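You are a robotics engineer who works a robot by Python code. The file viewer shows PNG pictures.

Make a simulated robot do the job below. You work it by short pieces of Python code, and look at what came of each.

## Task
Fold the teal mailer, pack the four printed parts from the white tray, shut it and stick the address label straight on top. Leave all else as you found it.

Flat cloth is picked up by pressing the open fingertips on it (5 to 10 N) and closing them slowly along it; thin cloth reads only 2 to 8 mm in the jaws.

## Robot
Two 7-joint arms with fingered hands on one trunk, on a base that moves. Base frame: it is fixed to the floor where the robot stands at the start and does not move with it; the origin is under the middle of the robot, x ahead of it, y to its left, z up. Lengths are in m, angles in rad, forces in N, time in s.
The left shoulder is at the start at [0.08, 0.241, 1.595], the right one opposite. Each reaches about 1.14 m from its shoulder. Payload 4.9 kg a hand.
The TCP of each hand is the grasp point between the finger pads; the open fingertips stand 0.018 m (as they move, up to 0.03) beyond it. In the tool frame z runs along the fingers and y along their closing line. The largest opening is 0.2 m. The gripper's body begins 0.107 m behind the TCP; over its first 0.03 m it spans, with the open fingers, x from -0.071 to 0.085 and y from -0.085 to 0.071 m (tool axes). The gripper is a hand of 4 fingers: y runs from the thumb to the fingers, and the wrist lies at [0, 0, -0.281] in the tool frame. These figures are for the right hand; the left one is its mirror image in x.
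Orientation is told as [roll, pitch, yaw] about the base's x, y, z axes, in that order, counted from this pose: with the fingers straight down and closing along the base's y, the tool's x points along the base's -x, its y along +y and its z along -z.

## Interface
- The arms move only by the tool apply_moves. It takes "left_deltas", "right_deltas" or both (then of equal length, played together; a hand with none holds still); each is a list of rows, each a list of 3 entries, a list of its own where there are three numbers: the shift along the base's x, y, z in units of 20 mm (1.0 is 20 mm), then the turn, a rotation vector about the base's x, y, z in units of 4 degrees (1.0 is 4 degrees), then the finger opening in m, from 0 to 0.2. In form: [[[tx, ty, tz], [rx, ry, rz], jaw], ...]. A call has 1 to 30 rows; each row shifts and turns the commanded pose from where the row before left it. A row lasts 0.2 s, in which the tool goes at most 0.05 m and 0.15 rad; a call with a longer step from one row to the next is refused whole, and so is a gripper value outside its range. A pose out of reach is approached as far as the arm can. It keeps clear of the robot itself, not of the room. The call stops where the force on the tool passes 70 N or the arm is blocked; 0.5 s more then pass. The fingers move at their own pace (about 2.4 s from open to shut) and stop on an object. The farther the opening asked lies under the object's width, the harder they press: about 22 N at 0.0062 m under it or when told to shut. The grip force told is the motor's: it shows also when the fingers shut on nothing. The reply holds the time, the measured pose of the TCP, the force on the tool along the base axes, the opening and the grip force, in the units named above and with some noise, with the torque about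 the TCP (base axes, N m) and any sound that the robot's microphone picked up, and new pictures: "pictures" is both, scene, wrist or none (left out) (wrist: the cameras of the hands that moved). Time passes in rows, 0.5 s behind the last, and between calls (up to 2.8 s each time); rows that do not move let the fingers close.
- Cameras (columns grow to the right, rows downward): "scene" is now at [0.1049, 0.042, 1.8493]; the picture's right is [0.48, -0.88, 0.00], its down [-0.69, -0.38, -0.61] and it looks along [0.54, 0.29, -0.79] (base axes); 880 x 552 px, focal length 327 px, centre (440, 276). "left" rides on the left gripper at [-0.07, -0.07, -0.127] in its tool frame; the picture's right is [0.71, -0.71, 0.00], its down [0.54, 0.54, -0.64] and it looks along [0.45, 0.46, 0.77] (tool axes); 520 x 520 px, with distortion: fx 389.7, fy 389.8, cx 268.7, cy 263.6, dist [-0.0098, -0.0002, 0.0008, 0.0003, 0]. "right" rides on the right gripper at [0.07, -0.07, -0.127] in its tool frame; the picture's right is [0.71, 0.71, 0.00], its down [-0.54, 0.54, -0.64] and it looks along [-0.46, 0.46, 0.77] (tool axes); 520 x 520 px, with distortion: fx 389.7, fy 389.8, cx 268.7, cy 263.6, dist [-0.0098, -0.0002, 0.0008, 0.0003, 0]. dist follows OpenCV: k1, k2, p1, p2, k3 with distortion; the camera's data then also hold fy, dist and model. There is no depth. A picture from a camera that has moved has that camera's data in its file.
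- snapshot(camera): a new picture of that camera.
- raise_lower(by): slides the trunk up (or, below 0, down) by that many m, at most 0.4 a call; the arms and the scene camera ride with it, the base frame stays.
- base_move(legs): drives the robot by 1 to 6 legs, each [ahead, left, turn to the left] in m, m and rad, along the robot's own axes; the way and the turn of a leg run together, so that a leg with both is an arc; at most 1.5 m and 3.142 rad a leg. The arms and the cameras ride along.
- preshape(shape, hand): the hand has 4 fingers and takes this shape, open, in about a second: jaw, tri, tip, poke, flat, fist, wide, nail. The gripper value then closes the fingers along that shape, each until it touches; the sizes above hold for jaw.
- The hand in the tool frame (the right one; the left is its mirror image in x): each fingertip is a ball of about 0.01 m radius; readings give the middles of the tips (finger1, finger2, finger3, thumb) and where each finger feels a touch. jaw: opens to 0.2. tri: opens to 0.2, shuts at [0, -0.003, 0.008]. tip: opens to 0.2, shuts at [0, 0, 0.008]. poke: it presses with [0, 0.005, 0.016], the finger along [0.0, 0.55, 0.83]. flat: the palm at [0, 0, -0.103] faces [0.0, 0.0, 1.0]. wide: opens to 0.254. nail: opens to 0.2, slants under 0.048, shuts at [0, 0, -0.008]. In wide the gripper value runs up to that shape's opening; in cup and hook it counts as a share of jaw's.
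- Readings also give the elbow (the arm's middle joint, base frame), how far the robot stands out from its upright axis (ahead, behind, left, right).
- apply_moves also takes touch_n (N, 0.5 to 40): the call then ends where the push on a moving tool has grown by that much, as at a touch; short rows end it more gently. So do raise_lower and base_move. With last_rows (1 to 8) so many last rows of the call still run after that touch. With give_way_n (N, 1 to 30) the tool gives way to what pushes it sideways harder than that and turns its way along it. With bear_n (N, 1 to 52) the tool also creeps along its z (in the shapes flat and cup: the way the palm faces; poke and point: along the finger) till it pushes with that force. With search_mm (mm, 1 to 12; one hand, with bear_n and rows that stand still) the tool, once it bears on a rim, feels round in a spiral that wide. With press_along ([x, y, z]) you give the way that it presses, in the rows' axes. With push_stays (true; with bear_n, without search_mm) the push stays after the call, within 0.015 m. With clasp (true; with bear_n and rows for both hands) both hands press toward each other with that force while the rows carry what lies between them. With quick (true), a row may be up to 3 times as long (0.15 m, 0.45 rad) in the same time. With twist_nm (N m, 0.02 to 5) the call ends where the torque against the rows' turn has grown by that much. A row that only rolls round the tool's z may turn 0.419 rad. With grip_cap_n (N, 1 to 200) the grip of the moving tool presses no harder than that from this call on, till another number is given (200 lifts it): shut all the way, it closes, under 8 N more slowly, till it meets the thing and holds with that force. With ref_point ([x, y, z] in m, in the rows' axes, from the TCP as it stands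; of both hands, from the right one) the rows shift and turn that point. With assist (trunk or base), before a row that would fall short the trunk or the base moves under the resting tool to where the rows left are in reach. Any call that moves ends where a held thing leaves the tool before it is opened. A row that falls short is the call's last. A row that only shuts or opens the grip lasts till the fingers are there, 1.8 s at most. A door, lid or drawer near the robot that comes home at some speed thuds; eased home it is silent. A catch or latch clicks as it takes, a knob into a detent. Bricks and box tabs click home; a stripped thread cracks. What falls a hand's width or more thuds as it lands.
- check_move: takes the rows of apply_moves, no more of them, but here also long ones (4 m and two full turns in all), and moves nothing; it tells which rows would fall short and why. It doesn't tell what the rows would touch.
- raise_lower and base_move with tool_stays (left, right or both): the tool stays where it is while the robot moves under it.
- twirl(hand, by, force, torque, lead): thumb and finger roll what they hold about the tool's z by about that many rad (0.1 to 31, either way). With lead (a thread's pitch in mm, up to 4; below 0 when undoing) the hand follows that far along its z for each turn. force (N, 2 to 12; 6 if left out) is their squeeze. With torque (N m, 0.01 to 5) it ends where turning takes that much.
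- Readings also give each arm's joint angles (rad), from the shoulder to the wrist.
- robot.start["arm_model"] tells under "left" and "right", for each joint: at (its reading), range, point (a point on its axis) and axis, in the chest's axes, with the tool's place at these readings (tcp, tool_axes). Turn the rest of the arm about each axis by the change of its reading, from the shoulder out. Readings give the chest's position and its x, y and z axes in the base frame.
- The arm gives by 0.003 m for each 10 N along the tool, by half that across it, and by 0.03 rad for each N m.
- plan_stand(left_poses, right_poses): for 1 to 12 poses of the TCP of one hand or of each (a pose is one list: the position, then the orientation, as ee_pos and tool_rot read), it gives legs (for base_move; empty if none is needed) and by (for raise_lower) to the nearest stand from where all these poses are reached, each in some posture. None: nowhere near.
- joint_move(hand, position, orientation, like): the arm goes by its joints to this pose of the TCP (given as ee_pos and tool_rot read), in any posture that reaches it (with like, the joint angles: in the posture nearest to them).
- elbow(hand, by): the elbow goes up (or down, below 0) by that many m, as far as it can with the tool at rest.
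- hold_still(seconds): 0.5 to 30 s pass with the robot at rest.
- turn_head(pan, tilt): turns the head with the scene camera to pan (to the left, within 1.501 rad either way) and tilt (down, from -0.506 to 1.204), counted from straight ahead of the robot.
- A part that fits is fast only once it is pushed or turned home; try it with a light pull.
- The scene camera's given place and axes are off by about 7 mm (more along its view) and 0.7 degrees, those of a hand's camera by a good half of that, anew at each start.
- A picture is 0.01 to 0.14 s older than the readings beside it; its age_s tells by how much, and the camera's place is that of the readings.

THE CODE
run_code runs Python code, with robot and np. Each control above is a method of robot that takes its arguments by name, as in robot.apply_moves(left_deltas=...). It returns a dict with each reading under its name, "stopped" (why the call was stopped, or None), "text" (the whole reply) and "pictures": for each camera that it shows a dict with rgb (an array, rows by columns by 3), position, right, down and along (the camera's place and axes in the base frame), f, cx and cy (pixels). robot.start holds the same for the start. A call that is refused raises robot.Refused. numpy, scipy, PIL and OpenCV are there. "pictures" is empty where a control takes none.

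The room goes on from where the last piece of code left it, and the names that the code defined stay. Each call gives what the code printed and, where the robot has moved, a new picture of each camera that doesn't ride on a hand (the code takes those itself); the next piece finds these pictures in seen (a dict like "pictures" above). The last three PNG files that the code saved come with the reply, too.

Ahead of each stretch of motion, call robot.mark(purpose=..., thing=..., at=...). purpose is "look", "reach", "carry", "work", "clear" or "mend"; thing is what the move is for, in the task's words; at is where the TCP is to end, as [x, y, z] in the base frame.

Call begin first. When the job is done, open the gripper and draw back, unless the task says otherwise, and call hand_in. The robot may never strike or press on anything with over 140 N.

Request:
begin()

```text
The code runs in /workdir/runs/start0.
time: 0.0
left_ee_pos: [0.4012, 0.4308, 1.115]
left_tool_rot: [-0.003, 0.002, 0.001]
left_ft_force: [0.6, 0.1, 0.2]
left_moment: [0.01, -0.01, 0.01]
left_gripper_width: 0.1999
left_grasp_force: 0.0
left_shape: jaw
left_fingertips: [[-0.1096, -0.0001, 0.0088], [0.0005, 0.1106, 0.008], [0.1101, -0.0003, 0.0078], [0.0003, -0.1098, 0.008]]
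left_joint angles: [-1.227, -0.703, 1.367, 2.327, 0.775, -2.012, 1.888]
left_elbow: [0.0195, 0.5219, 1.2482]
right_ee_pos: [0.4877, 0.0911, 1.0204]
right_tool_rot: [-0.002, 0.002, 0.002]
right_ft_force: [0.6, -0.1, 0.6]
right_moment: [-0.01, 0.02, 0.03]
right_gripper_width: 0.1998
right_grasp_force: 0.1
right_shape: jaw
right_fingertips: [[0.1097, -0.0005, 0.0082], [0.0001, 0.1091, 0.0081], [-0.1082, -0.0005, 0.0076], [0.0002, -0.1096, 0.0082]]
right_joint angles: [-0.365, 0.218, -0.37, 1.801, 0.086, -2.002, -0.808]
right_elbow: [0.2015, -0.1797, 1.1681]
trunk travel left (down, up): [-0.613, 0.227]
robot x, y, heading: [-0.0002, 0.0005, 0.003]
stands out: [0.609, 0.3, 0.61, 0.338]
chest position: [0.0038, 0.0032, 1.5944]
chest axes: [[1.0, 0.0, -0.0024], [0.0, 1.0, -0.0021], [0.0024, 0.0021, 1.0]]
head pan, tilt: [0.496, 0.906]
at 0 s; pictures: scene
```

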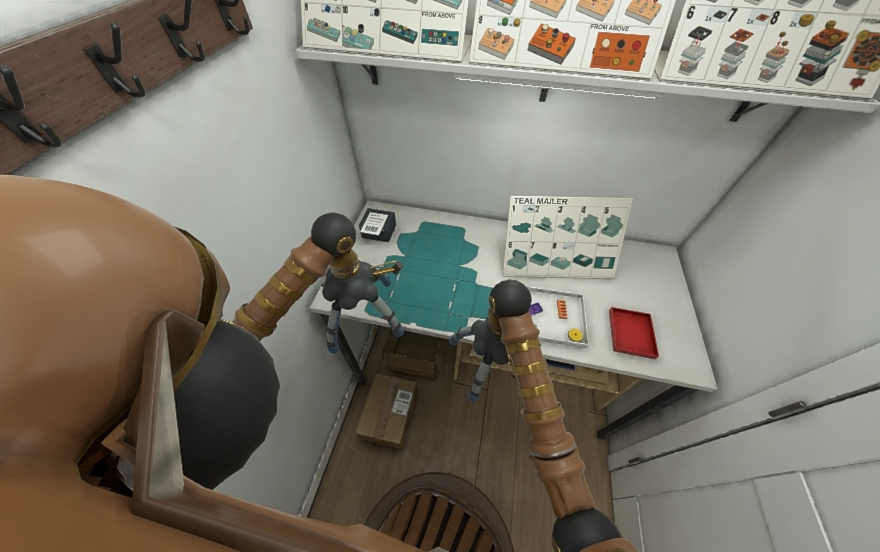

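```python
from PIL import Image
import cv2, json
print(robot.start.keys())
for k,v in robot.start.items():
    if k not in ('pictures','text'): print(k, v)
pics={}
for c in ['scene','left','right']:
    r=robot.snapshot(camera=c)
    p=r['pictures'][c]
    pics[c]=p
    print(c,{k:v for k,v in p.items() if k!='rgb'})
im=Image.fromarray(pics['scene']['rgb'])
im.crop((300,170,730,400)).resize((1720,920),Image.LANCZOS).save('s.png')
Image.fromarray(pics['left']['rgb']).resize((1040,1040),Image.LANCZOS).save('l.png')
Image.fromarray(pics['right']['rgb']).resize((1040,1040),Image.LANCZOS).save('r.png')
```

```text
dict_keys(['stopped', 'text', 'time', 'left_ee_pos', 'left_tool_rot', 'left_ft_force', 'left_moment', 'left_gripper_width', 'left_grasp_force', 'left_shape', 'left_fingertips', 'left_joint angles', 'left_elbow', 'right_ee_pos', 'right_tool_rot', 'right_ft_force', 'right_moment', 'right_gripper_width', 'right_grasp_force', 'right_shape', 'right_fingertips', 'right_joint angles', 'right_elbow', 'trunk travel left (down, up)', 'robot x, y, heading', 'stands out', 'chest position', 'chest axes', 'head pan, tilt', 'pictures', 'arm_model'])
stopped None
time 0.0
left_ee_pos [0.4012, 0.4308, 1.115]
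left_tool_rot [-0.003, 0.002, 0.001]
left_ft_force [0.6, 0.1, 0.2]
left_moment [0.01, -0.01, 0.01]
left_gripper_width 0.1999
left_grasp_force 0.0
left_shape jaw
left_fingertips [[-0.1096, -0.0001, 0.0088], [0.0005, 0.1106, 0.008], [0.1101, -0.0003, 0.0078], [0.0003, -0.1098, 0.008]]
left_joint angles [-1.227, -0.703, 1.367, 2.327, 0.775, -2.012, 1.888]
left_elbow [0.0195, 0.5219, 1.2482]
right_ee_pos [0.4877, 0.0911, 1.0204]
right_tool_rot [-0.002, 0.002, 0.002]
right_ft_force [0.6, -0.1, 0.6]
right_moment [-0.01, 0.02, 0.03]
right_gripper_width 0.1998
right_grasp_force 0.1
right_shape jaw
right_fingertips [[0.1097, -0.0005, 0.0082], [0.0001, 0.1091, 0.0081], [-0.1082, -0.0005, 0.0076], [0.0002, -0.1096, 0.0082]]
right_joint angles [-0.365, 0.218, -0.37, 1.801, 0.086, -2.002, -0.808]
right_elbow [0.2015, -0.1797, 1.1681]
trunk travel left (down, up) [-0.613, 0.227]
robot x, y, heading [-0.0002, 0.0005, 0.003]
stands out [0.609, 0.3, 0.61, 0.338]
chest position [0.0038, 0.0032, 1.5944]
chest axes [[1.0, 0.0, -0.0024], [0.0, 1.0, -0.0021], [0.0024, 0.0021, 1.0]]
head pan, tilt [0.496, 0.906]
arm_model {'left': {'at': [-1.22662, -0.70337, 1.36677, 2.3267, 0.7751, -2.01202, 1.88897], 'range': [[-1.8675, 1.8675], [-1.15192, 2.16421], [-2.56563, 2.56563], [0.03491, 2.56563], [-2.86234, 2.86234], [-2.00713, 2.00713], [-3.00197, 3.00197]], 'point': [[0.076, 0.2374, 0.1111], [0.0762, 0.2376, 0.0008], [0.0472, 0.3195, -0.1014], [0.0198, 0.5183, -0.3452], [0.1542, 0.5044, -0.3151], [0.3948, 0.4247, -0.1946], [0.3951, 0.4249, -0.2646]], 'axis': [[-0.0024, -0.0021, 1.0], [-0.9413, -0.3374, -0.0029], [0.2165, -0.6105, 0.7619], [0.0628, -0.77, -0.6349], [-0.8574, 0.2839, -0.4292], [-0.3125, -0.9499, -0.0041], [-0.0035, -0.0031, 1.0]], 'slides': [False, False, False, False, False, False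, False], 'tcp': [0.3958, 0.4256, -0.4753], 'tool_axes': [[-1.0, -0.0003, -0.0035], [-0.0003, 1.0, 0.0031], [0.0035, 0.0031, -1.0]]}, 'right': {'at': [-0.36512, 0.21799, -0.37001, 1.80188, 0.08604, -2.00242, -0.80774], 'range': [[-1.8675, 1.8675], [-1.15192, 2.16421], [-2.56563, 2.56563], [0.03491, 2.56563], [-2.86234, 2.86234], [-2.00713, 2.00713], [-3.00197, 3.00197]], 'point': [[0.076, -0.2445, 0.1101], [0.0762, -0.2443, -0.0002], [0.1037, -0.2337, -0.1311], [0.1975, -0.1814, -0.428], [0.299, -0.0892, -0.4095], [0.4828, 0.0867, -0.2908], [0.4831, 0.0869, -0.3608]], 'axis': [[0.0024, 0.0021, -1.0], [0.357, -0.9341, -0.0011], [0.2044, 0.0793, -0.9757], [0.6624, -0.745, 0.0782], [0.6547, 0.6265, 0.4229], [0.6913, -0.7226, 0.0003], [0.0038, 0.0032, -1.0]], 'slides': [False, False, False, False, False, False, False], 'tcp': [0.4839, 0.0876, -0.5716], 'tool_axes': [[-1.0, -0.0001, -0.0038], [-0.0001, 1.0, 0.0032], [0.0038, 0.0032, -1.0]]}}
scene {'position': array([0.1049, 0.042 , 1.8493]), 'right': array([ 4.753e-01, -8.798e-01,  7.000e-04]), 'down': array([-0.694 , -0.3755, -0.6143]), 'along': array([ 0.5407,  0.2915, -0.7891]), 'f': 327.1, 'cx': 440.0, 'cy': 276.0, 'age_s': 0.112}
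left {'position': array([0.4706, 0.3598, 1.2422]), 'right': array([-0.7075, -0.7067,  0.0019]), 'down': array([-0.5397,  0.5421,  0.6441]), 'along': array([-0.4562,  0.4547, -0.765 ]), 'f': 389.7, 'cx': 268.7, 'cy': 263.6, 'fy': 389.8, 'dist': array([-0.0098, -0.0002,  0.0008,  0.0003,  0.    ]), 'model': 'radial', 'age_s': 0.119}
right {'position': array([0.4193, 0.0226, 1.1478]), 'right': array([-7.076e-01,  7.067e-01,  5.000e-04]), 'down': array([0.5422, 0.5425, 0.6416]), 'along': array([ 0.4531,  0.4543, -0.767 ]), 'f': 389.7, 'cx': 268.7, 'cy': 263.6, 'fy': 389.8, 'dist': array([-0.0098, -0.0002,  0.0008,  0.0003,  0.    ]), 'model': 'radial', 'age_s': 0.115}
at 0 s; pictures: s.png, l.png, r.png
```

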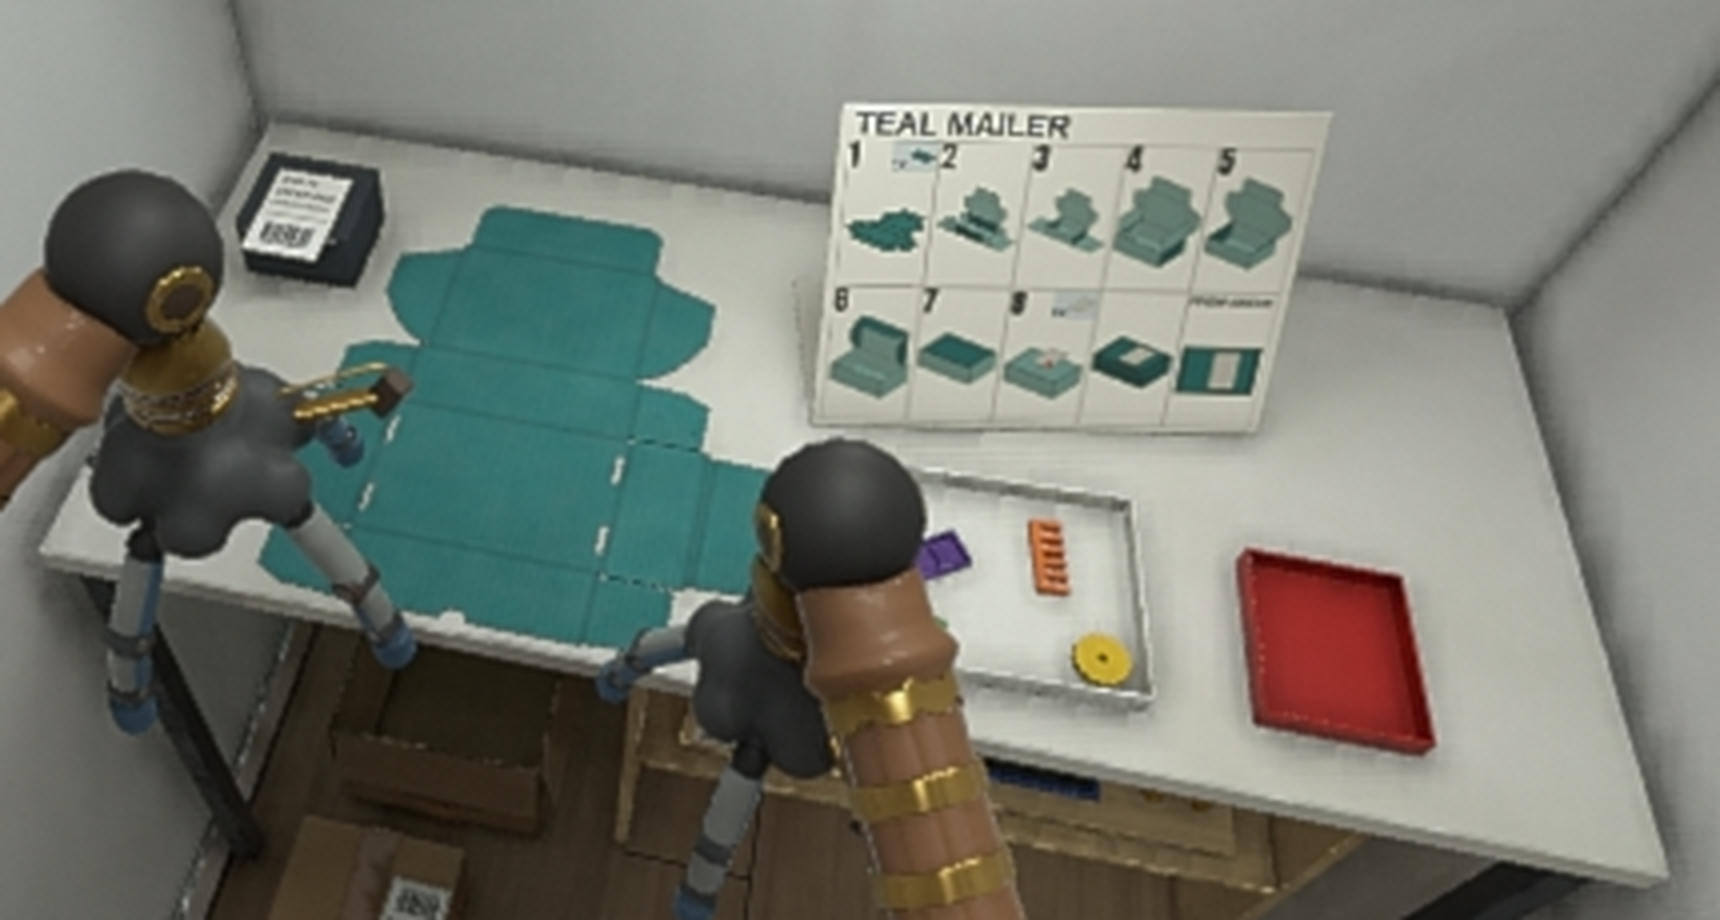

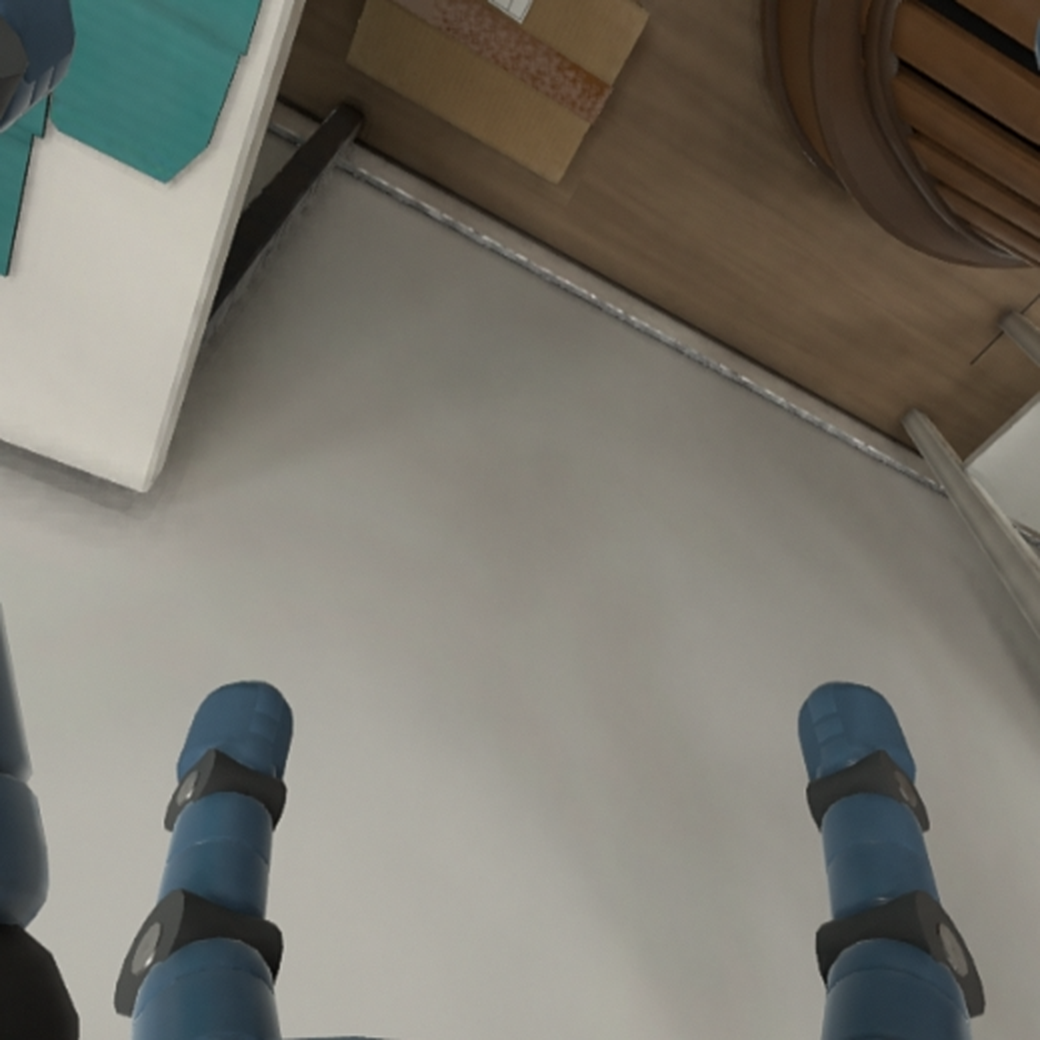

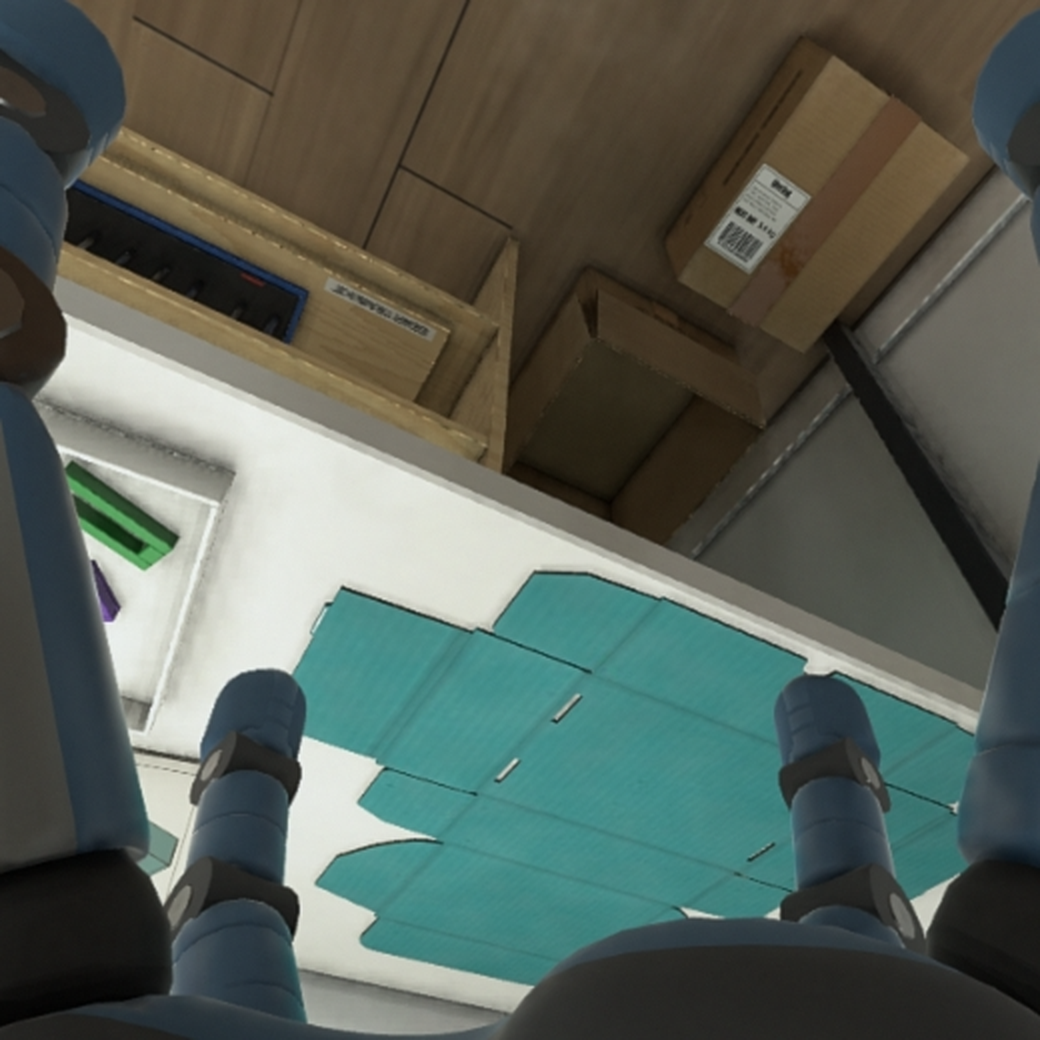

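```python
def avgsnap(c,n=8):
    acc=None
    for i in range(n):
        p=robot.snapshot(camera=c)['pictures'][c]
        acc=p['rgb'].astype(float) if acc is None else acc+p['rgb']
    p=dict(p); p['rgb']=(acc/n).round().astype(np.uint8)
    return p
S0=avgsnap('scene',10); R0=avgsnap('right',4); L0=avgsnap('left',4)
im=Image.fromarray(S0['rgb'])
im.crop((495,190,640,285)).resize((1740,1140),Image.BICUBIC).save('card.png')
im.crop((300,190,520,350)).resize((1760,1280),Image.BICUBIC).save('blank.png')
im.resize((1760,1104),Image.BICUBIC).save('full.png')
```

```text
at 0 s; pictures: card.png, blank.png, full.png
```

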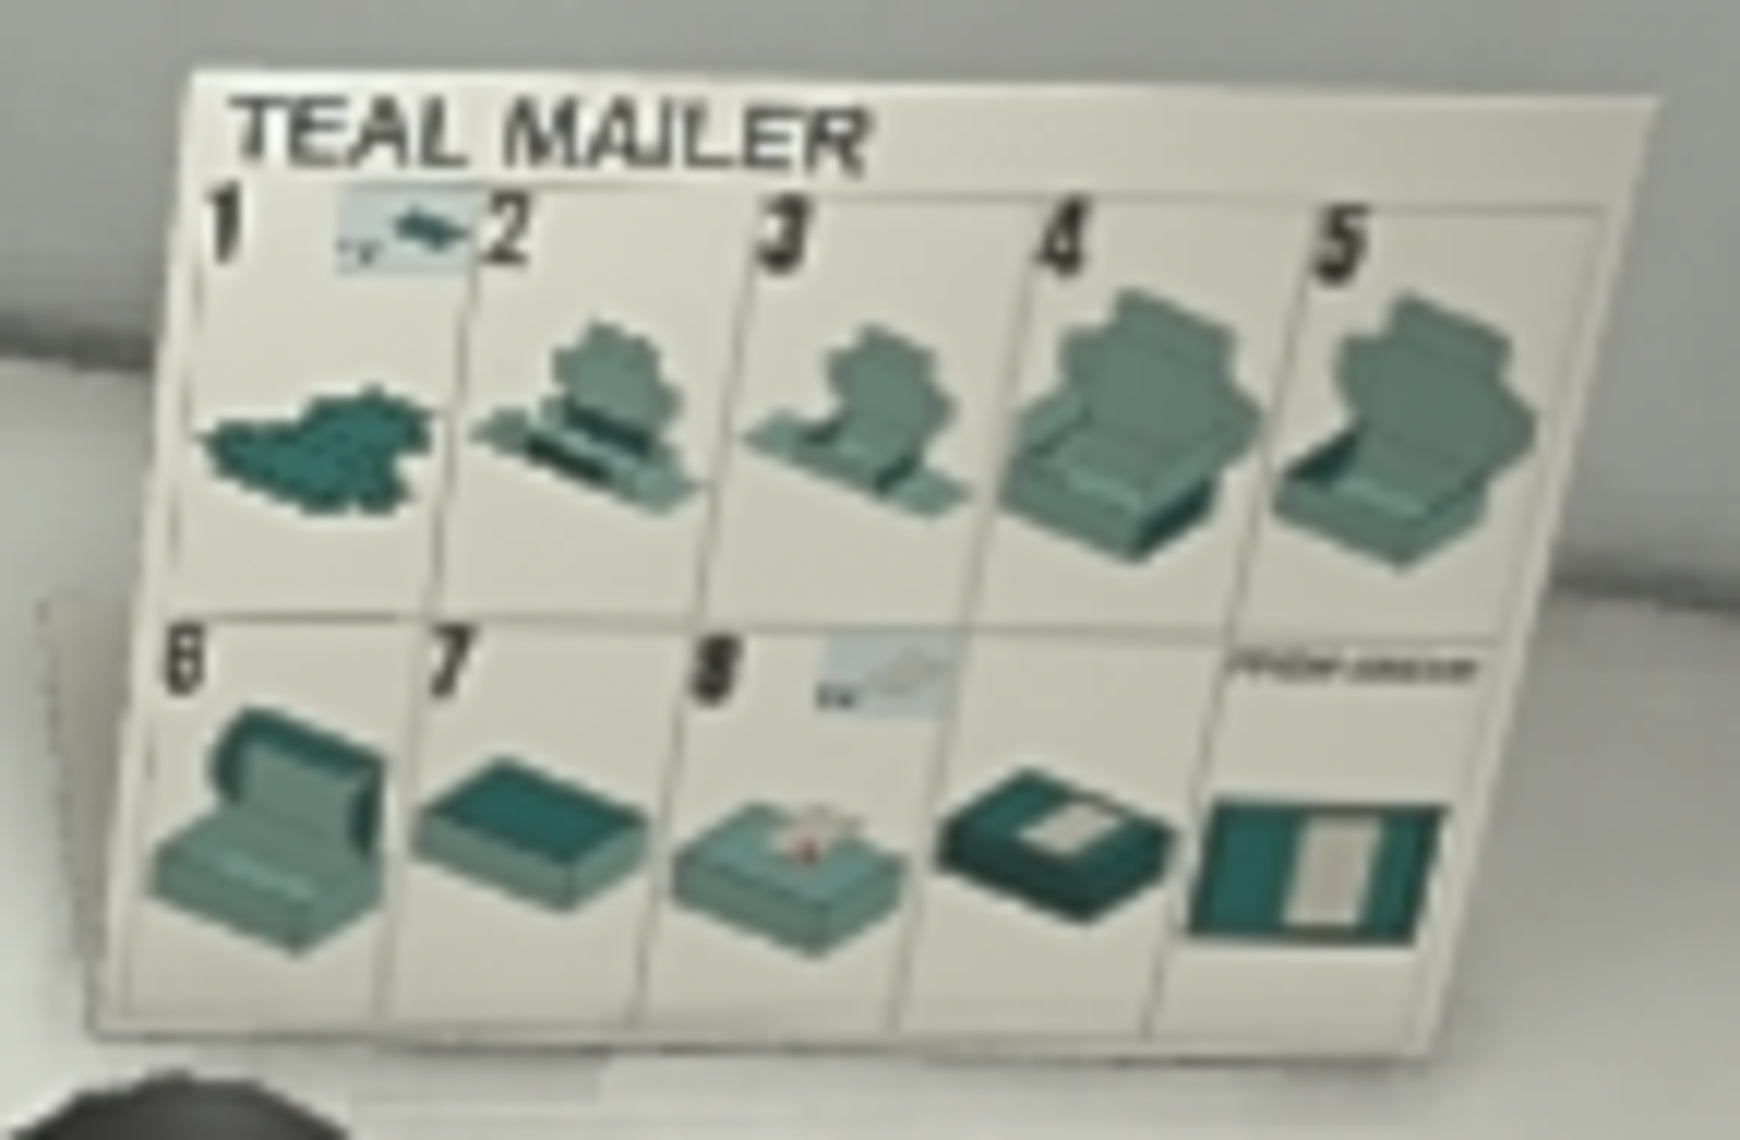

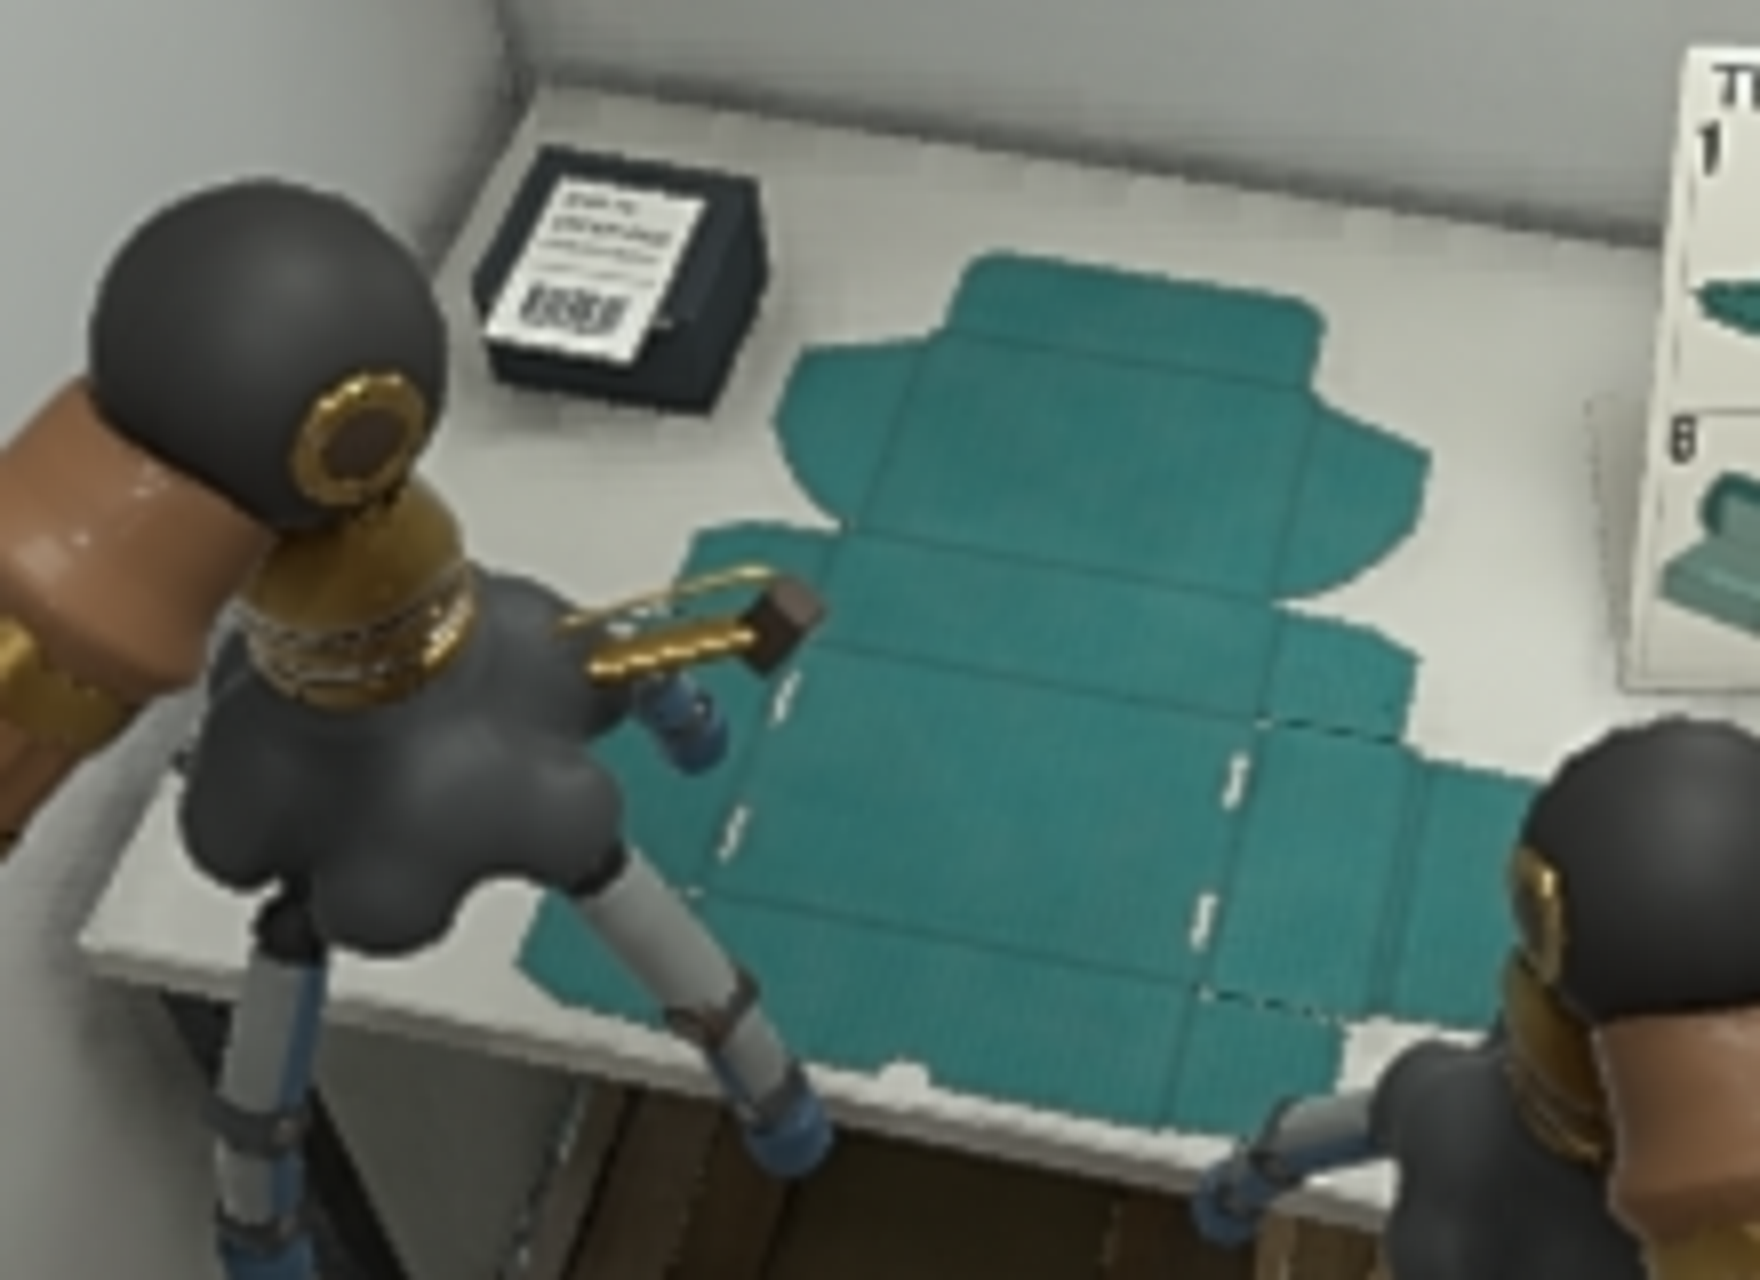

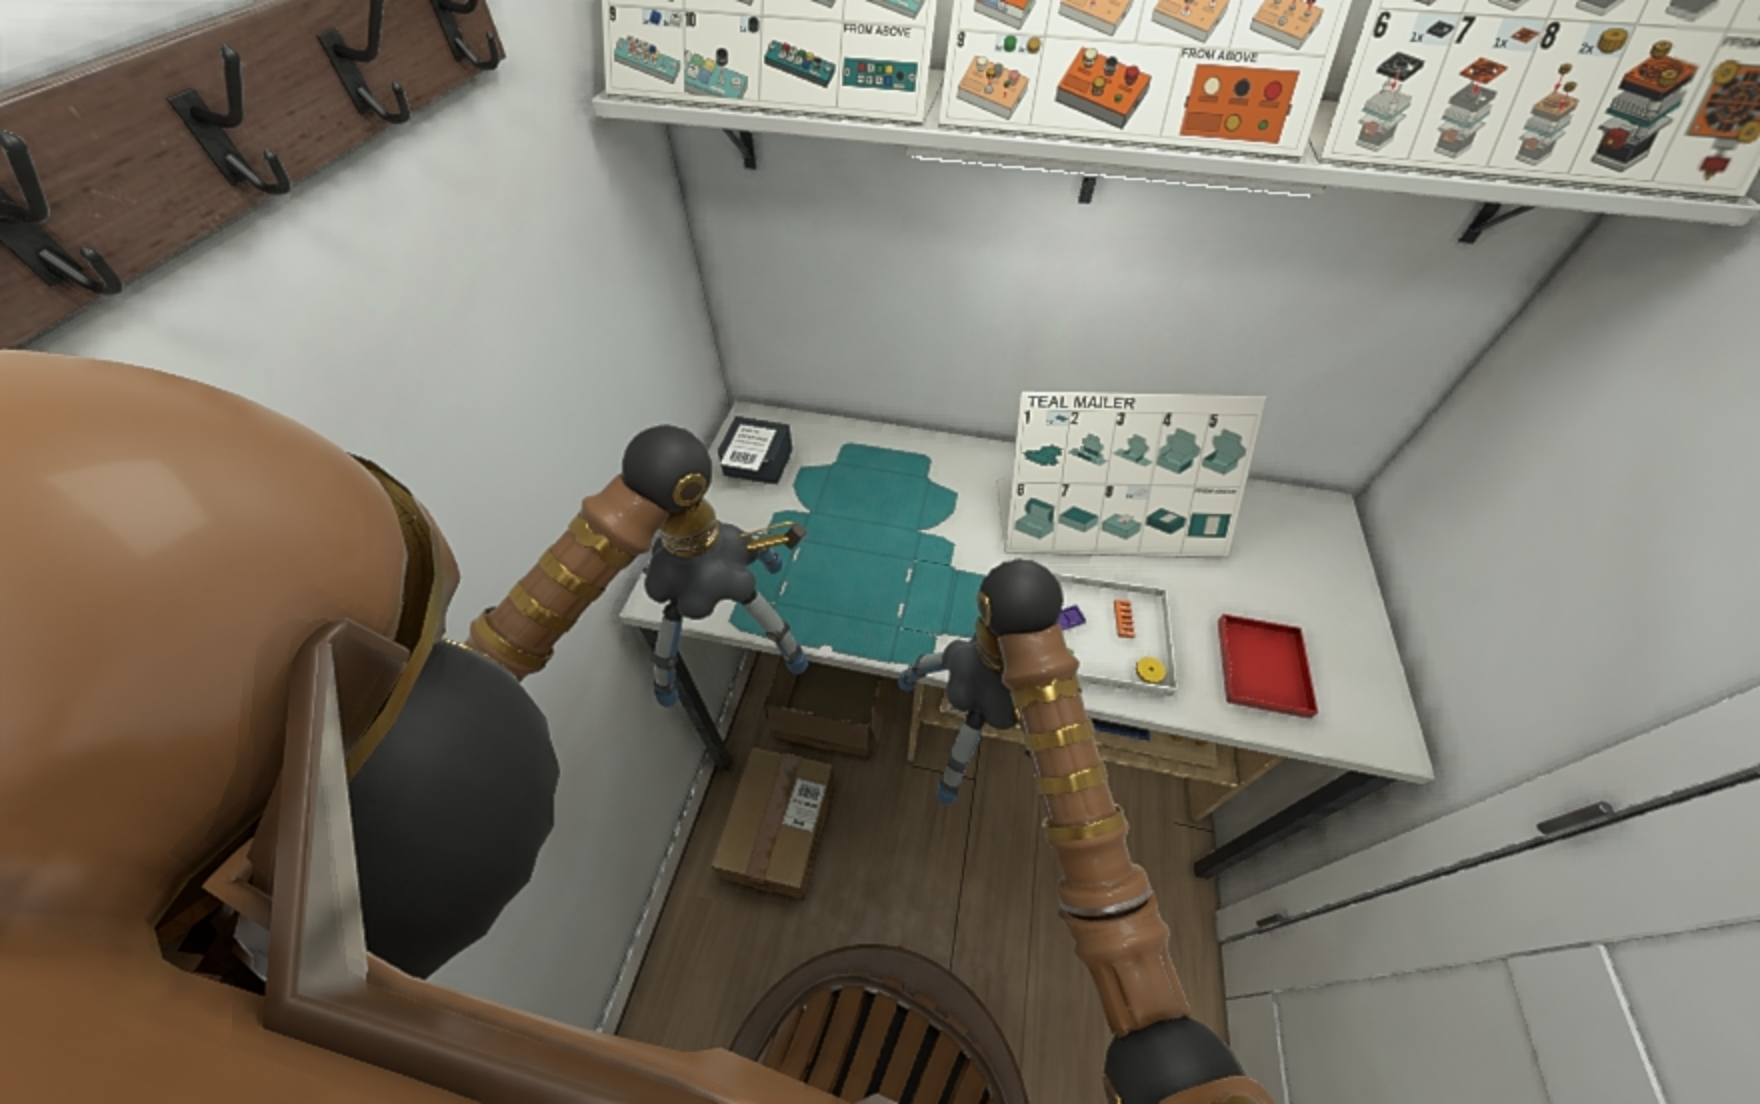

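```python
def ray(p,u,v):
    fx=p['f']; fy=p.get('fy',fx)
    if 'dist' in p:
        K=np.array([[fx,0,p['cx']],[0,fy,p['cy']],[0,0,1]])
        x,y=cv2.undistortPoints(np.array([[[u,v]]],float),K,np.array(p['dist']))[0,0]
    else: x=(u-p['cx'])/fx; y=(v-p['cy'])/fy
    d=np.array(p['along'])+x*np.array(p['right'])+y*np.array(p['down'])
    return np.array(p['position']),d/np.linalg.norm(d)
def tri(obs):
    A=np.zeros((3,3));b=np.zeros(3);rs=[]
    for p,u,v in obs:
        o,d=ray(p,u,v);M=np.eye(3)-np.outer(d,d);A+=M;b+=M@o;rs.append((o,M))
    X=np.linalg.solve(A,b)
    return X,[round(float(np.linalg.norm(M@(X-o))),4) for o,M in rs]
def onz(p,u,v,z):
    o,d=ray(p,u,v);return o+d*(z-o[2])/d[2]
def proj(p,X):
    X=np.asarray(X,float)-np.array(p['position'])
    z=X@np.array(p['along']);x=X@np.array(p['right'])/z;y=X@np.array(p['down'])/z
    if 'dist' in p:
        k1,k2,p1,p2,k3=p['dist'];r2=x*x+y*y;s=1+k1*r2+k2*r2*r2
        x,y=x*s+2*p1*x*y+p2*(r2+2*x*x),y*s+p1*(r2+2*y*y)+2*p2*x*y
    u=p['cx']+p['f']*x;v=p['cy']+p.get('fy',p['f'])*y
    u=np.where(z>0.01,u,-1e4)
    return np.stack([u,v],-1)
print(tri([(S0,450.5,305),(R0,283.5,354)]))
print(tri([(S0,454.5,287.6),(R0,253.5,384.5)]))
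print(tri([(S0,450.4,313.75),(R0,295.5,335.5)]))
print(tri([(S0,300+785/8,190+697/8),(R0,761/2,852/2)]))
print(tri([(S0,300+1430/8,190+458/8),(R0,316/2,882/2)]))
print(tri([(S0,300+80/8,190+942/8),(L0,146/2,490/2)]))
print(tri([(S0,300+517/8,190+965/8),(L0,166/2,182/2)]))
```

```text
(array([0.68806814, 0.31504833, 0.84998551]), [0.0024, 0.0024])
(array([0.76746339, 0.33899442, 0.84553251]), [0.0023, 0.0023])
(array([0.65320347, 0.29797692, 0.85185725]), [0.0032, 0.0032])
(array([0.70580348, 0.55087701, 0.84984762]), [0.0019, 0.0019])
(array([1.00652029, 0.3459799 , 0.84006685]), [0.0022, 0.0022])
(array([0.43598536, 0.74676753, 0.85401169]), [0.0037, 0.0037])
(array([0.51424276, 0.55880258, 0.87024815]), [0.0036, 0.0036])
at 0 s; pictures: none, as the robot has not moved
```

```python
ZT=0.85
a=onz(S0,300+80/8,190+942/8,ZT); b=onz(S0,1433/2,777/2,ZT); c=onz(S0,1355/2,493/2,ZT); d=onz(S0,300+542/8,190+84/8,ZT)
print(a,b,c,d)
print(np.degrees(np.arctan2(*(a-b)[[1,0]])),np.degrees(np.arctan2(*(d-c)[[1,0]])))
f1=onz(S0,300+695/8,190+892/8,ZT); f2=onz(S0,300+1203/8,190+990/8,ZT); f3=onz(S0,300+1263/8,190+720/8,ZT)
print(f1,f2,f3,np.degrees(np.arctan2(*(f1-f2)[[1,0]])),np.degrees(np.arctan2(*(f3-f2)[[1,0]])))
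from PIL import ImageDraw
def topview(p,O,th,ur,vr,z,res=0.001,grid=0.05):
    # u: to the right of the picture, v: up. frame: ev=(cos th, sin th), eu=(sin th,-cos th)
    ev=np.array([np.cos(th),np.sin(th),0]);eu=np.array([np.sin(th),-np.cos(th),0])
    us=np.arange(ur[0],ur[1],res);vs=np.arange(vr[1],vr[0],-res)
    U,V=np.meshgrid(us,vs)
    P=np.array([O[0],O[1],z])+U[...,None]*eu+V[...,None]*ev
    uv=proj(p,P).astype(np.float32)
    im=Image.fromarray(cv2.remap(p['rgb'],uv[...,0]-0.5,uv[...,1]-0.5,cv2.INTER_CUBIC))
    if grid:
        dr=ImageDraw.Draw(im,'RGBA')
        for u in np.arange(np.ceil(ur[0]/grid)*grid,ur[1],grid):
            x=(u-ur[0])/res;dr.line([(x,0),(x,im.size[1])],fill=(255,0,0,70));dr.text((x+2,2),'%.0f'%(u*1000),fill=(255,0,0,255))
        for v in np.arange(np.ceil(vr[0]/grid)*grid,vr[1],grid):
            y=(vr[1]-v)/res;dr.line([(0,y),(im.size[0],y)],fill=(255,0,0,70));dr.text((2,y+2),'%.0f'%(v*1000),fill=(255,0,0,255))
    return im
O=(f1+f3)/2; th=np.radians(19)
print(O)
topview(S0,O,th,(-0.45,1.1),(-0.25,0.5),ZT,0.00085).save('top.png')
topview(R0,O,th,(-0.3,0.45),(-0.2,0.45),ZT,0.0005).save('topR.png')
topview(L0,O,th,(-0.45,0.1),(-0.25,0.2),ZT,0.0005).save('topL.png')
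```

```text
[0.43968976 0.75376164 0.85      ] [ 0.80834436 -0.53906534  0.85      ] [ 1.39751176 -0.38519978  0.85      ] [1.02461863 0.92560314 0.85      ]
105.9157045356508 105.8798273472356
[0.59362855 0.52561235 0.85      ] [0.65764921 0.29794344 0.85      ] [0.80514425 0.34161142 0.85      ] 105.70602080760314 16.492125515892752
[0.6993864  0.43361188 0.85      ]
at 0 s; pictures: top.png, topR.png, topL.png
```

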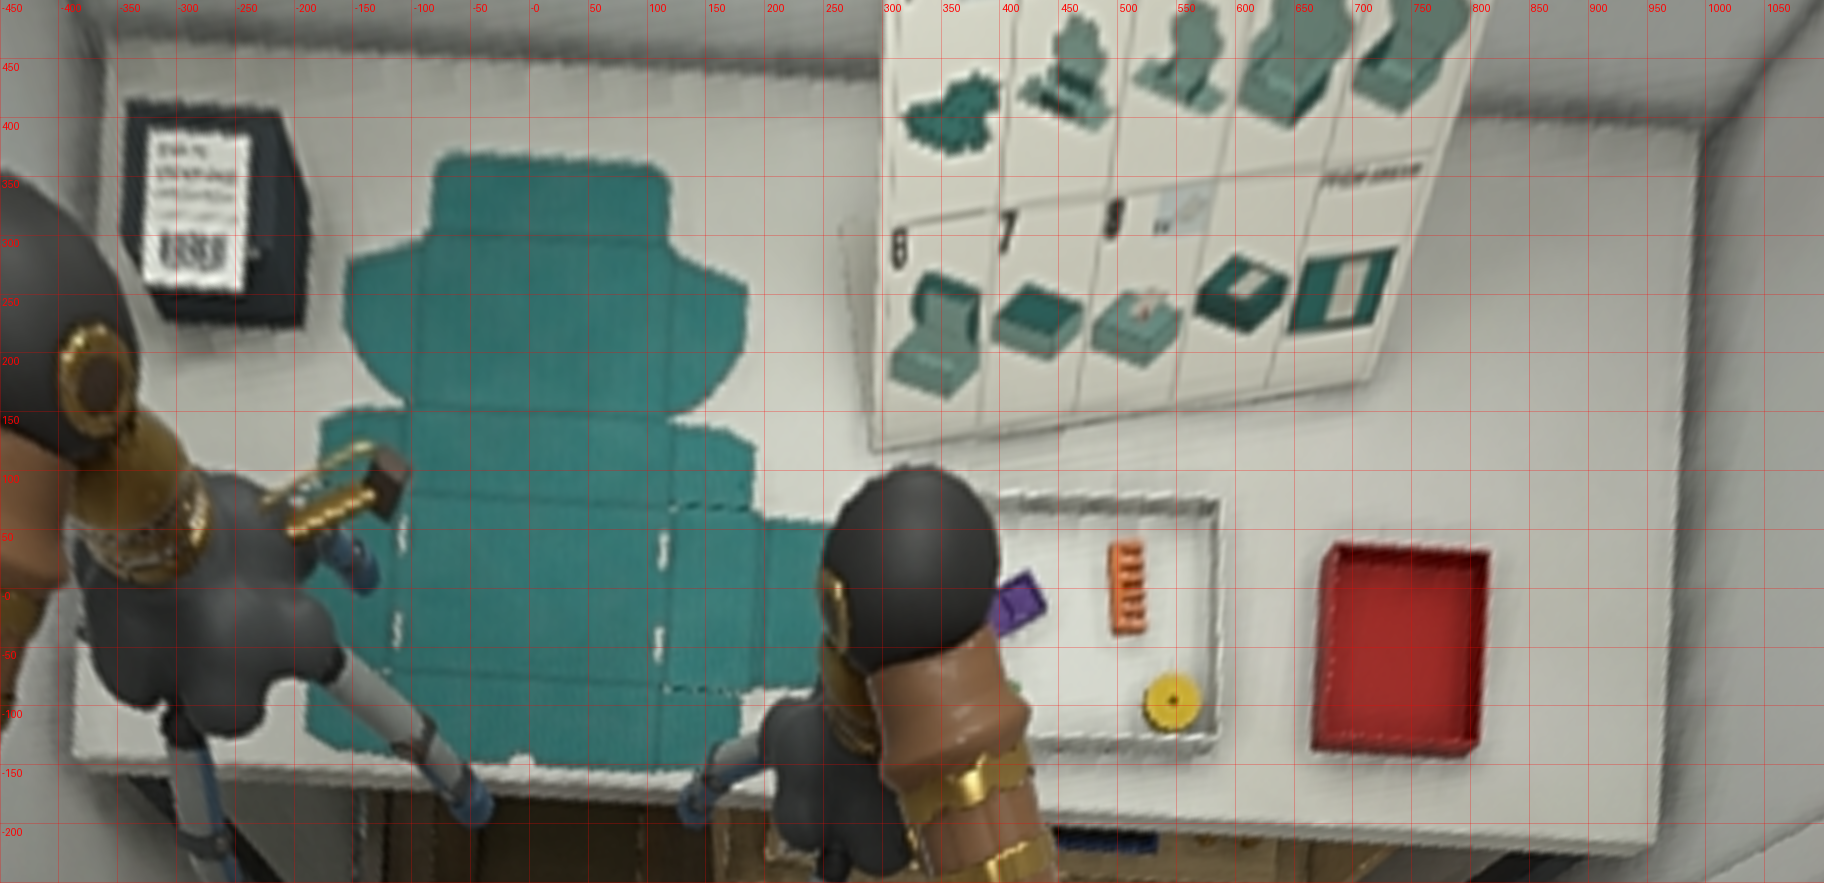

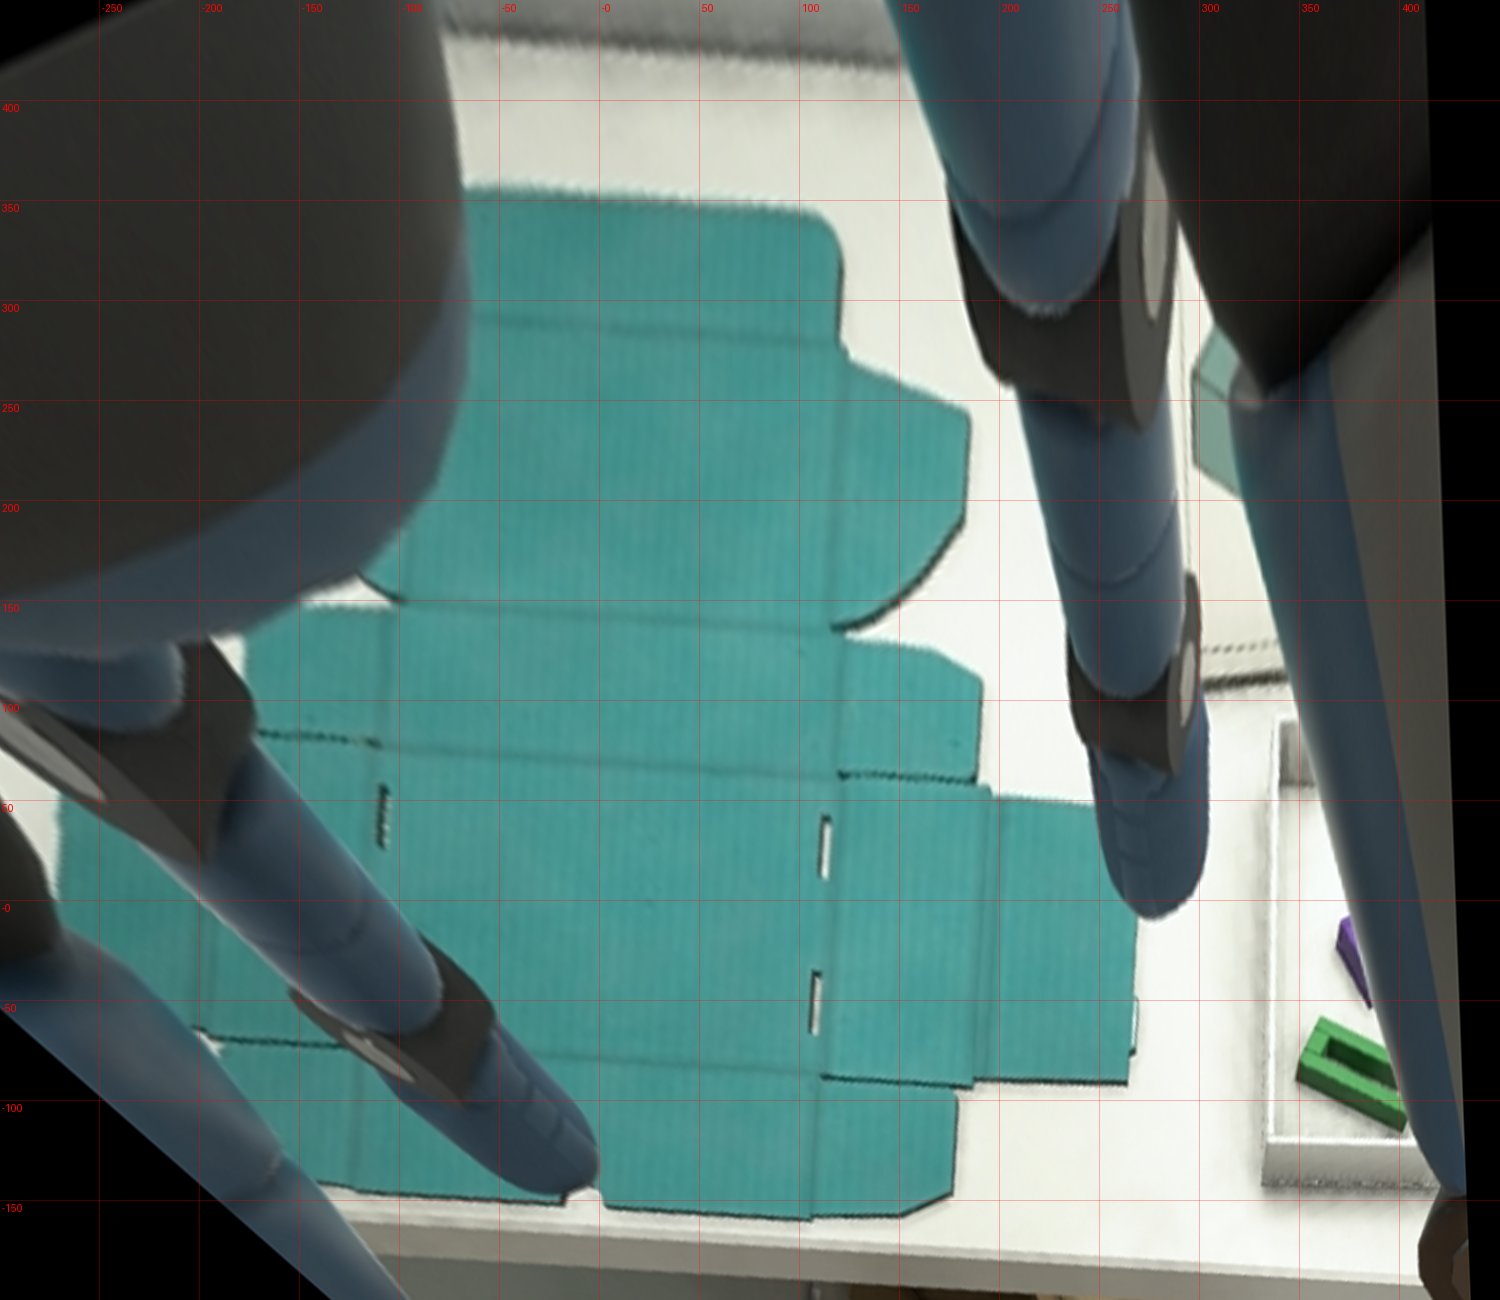

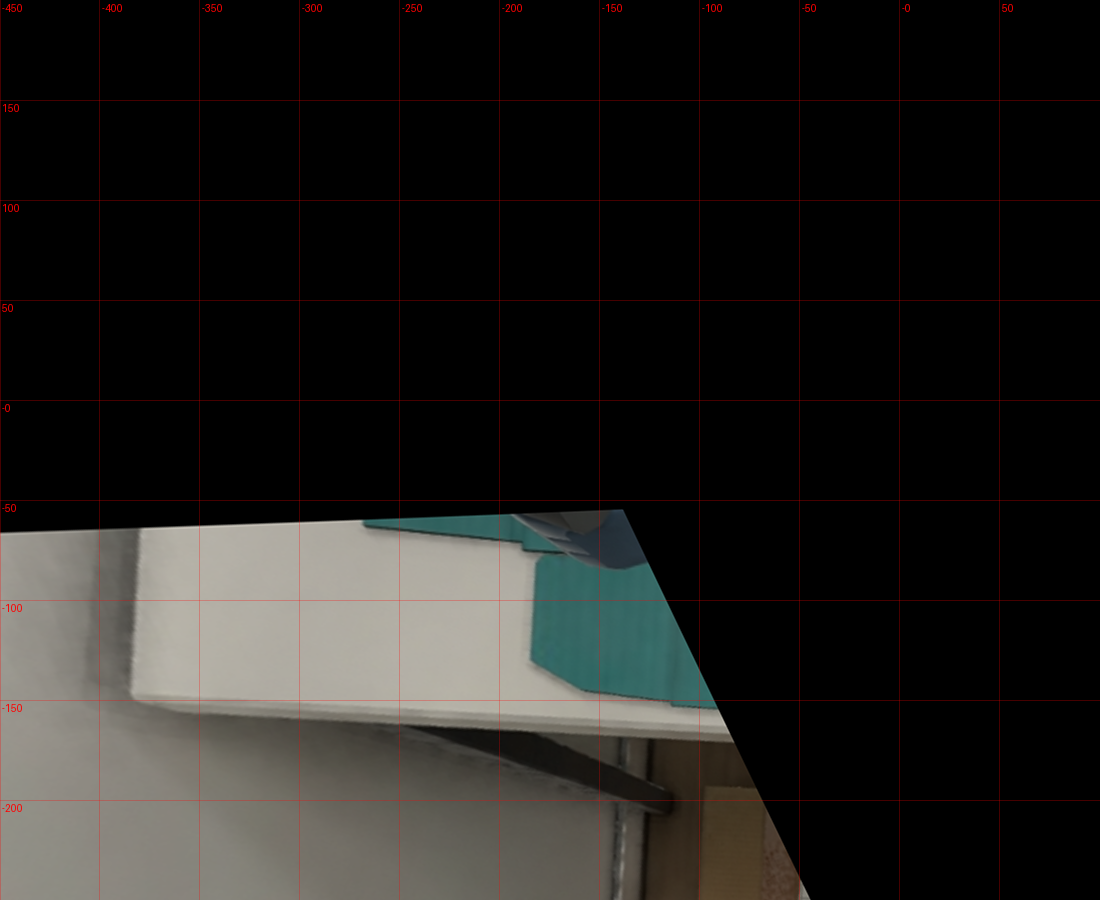

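```python
TH=np.radians(15.9)
EV=np.array([np.cos(TH),np.sin(TH),0]);EU=np.array([np.sin(TH),-np.cos(TH),0]);EZ=np.array([0,0,1.])
RT=np.stack([EU,EV,EZ],1)
O=np.array([0.697,0.432,ZT])
def T(X): return (np.asarray(X)-O)@RT
def W(x): return O+RT@np.asarray(x,float)
np.set_printoptions(precision=4,suppress=True,linewidth=160)
print('robot',T([0,0,0]))
for n,(u,v) in dict(c1=(714,877),c2=(802,897),c3=(832,765),c4=(752,748)).items(): print(n,T(onz(S0,u/2,v/2,0.0)),T(onz(S0,u/2,v/2,0.12)))
print('carton top corner',T(tri([(S0,714/2,870/2),(R0,967/2,160/2)])[0]),tri([(S0,714/2,870/2),(R0,967/2,160/2)])[1])
print('carton top corner',T(tri([(S0,800/2,888/2),(R0,832/2,55/2)])[0]),tri([(S0,800/2,888/2),(R0,832/2,55/2)])[1])
print('left wall foot',T(onz(S0,612/2,1030/2,0)),T(onz(S0,715/2,775/2,0)))
print('right wall foot',T(onz(S0,1222/2,1000/2,0)),T(onz(S0,1215/2,850/2,0)))
def onplane(p,u,v,ax,val):
    o,d=ray(p,u,v);o=T(o);d=d@RT;return o+d*(val-o[ax])/d[ax]
print('hooks',[onplane(S0,u/2,v/2,0,-0.39) for u,v in [(505,55),(20,345),(0,105)]])
print('hook tips',[onplane(S0,u/2,v/2,0,-0.33) for u,v in [(497,60),(405,115),(285,185),(115,285)]])
print('shelf',[onplane(S0,u/2,v/2,1,0.445) for u,v in [(668,125),(752,168),(1085,205)]])
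print('shelf front',[onplane(S0,u/2,v/2,0,-0.37) for u,v in [(596,115)]])
print('table corners',T(a),T(b),T(c),T(d))
topview(S0,O,TH,(-0.6,1.1),(-1.0,0.3),0,0.0015,0.1).save('floor.png')
```

```text
robot [ 0.2245 -0.7887 -0.85  ]
c1 [-0.2856 -0.402  -0.85  ] [-0.2533 -0.4198 -0.73  ]
c2 [-0.0504 -0.3974 -0.85  ] [-0.0333 -0.4155 -0.73  ]
c3 [-0.0642 -0.0533 -0.85  ] [-0.0462 -0.0938 -0.73  ]
c4 [-0.304  -0.0553 -0.85  ] [-0.2704 -0.0956 -0.73  ]
carton top corner [-0.2499 -0.408  -0.6875] [0.0044, 0.0044]
carton top corner [-0.0355 -0.4067 -0.6803] [0.001, 0.001]
left wall foot [-0.3953 -0.7532 -0.85  ] [-0.38   -0.1526 -0.85  ]
right wall foot [ 0.9702 -0.3929 -0.85  ] [ 0.9841 -0.0539 -0.85  ]
hooks [array([-0.39  ,  0.1022,  0.7625]), array([-0.39  , -0.4468,  0.755 ]), array([-0.39  , -0.3539,  0.8564])]
hook tips [array([-0.33  ,  0.0102,  0.7857]), array([-0.33  , -0.1322,  0.7838]), array([-0.33  , -0.2699,  0.7828]), array([-0.33  , -0.409 ,  0.7815])]
shelf [array([-0.3955,  0.445 ,  0.5776]), array([-0.2576,  0.445 ,  0.5233]), array([0.2994, 0.445 , 0.5168])]
shelf front [array([-0.37  ,  0.2112,  0.6697])]
table corners [-0.3799 -0.1593  0.    ] [ 0.9644 -0.1589  0.    ] [ 0.9778  0.4498 -0.    ] [-0.385   0.4503  0.    ]
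at 0 s; pictures: floor.png
```

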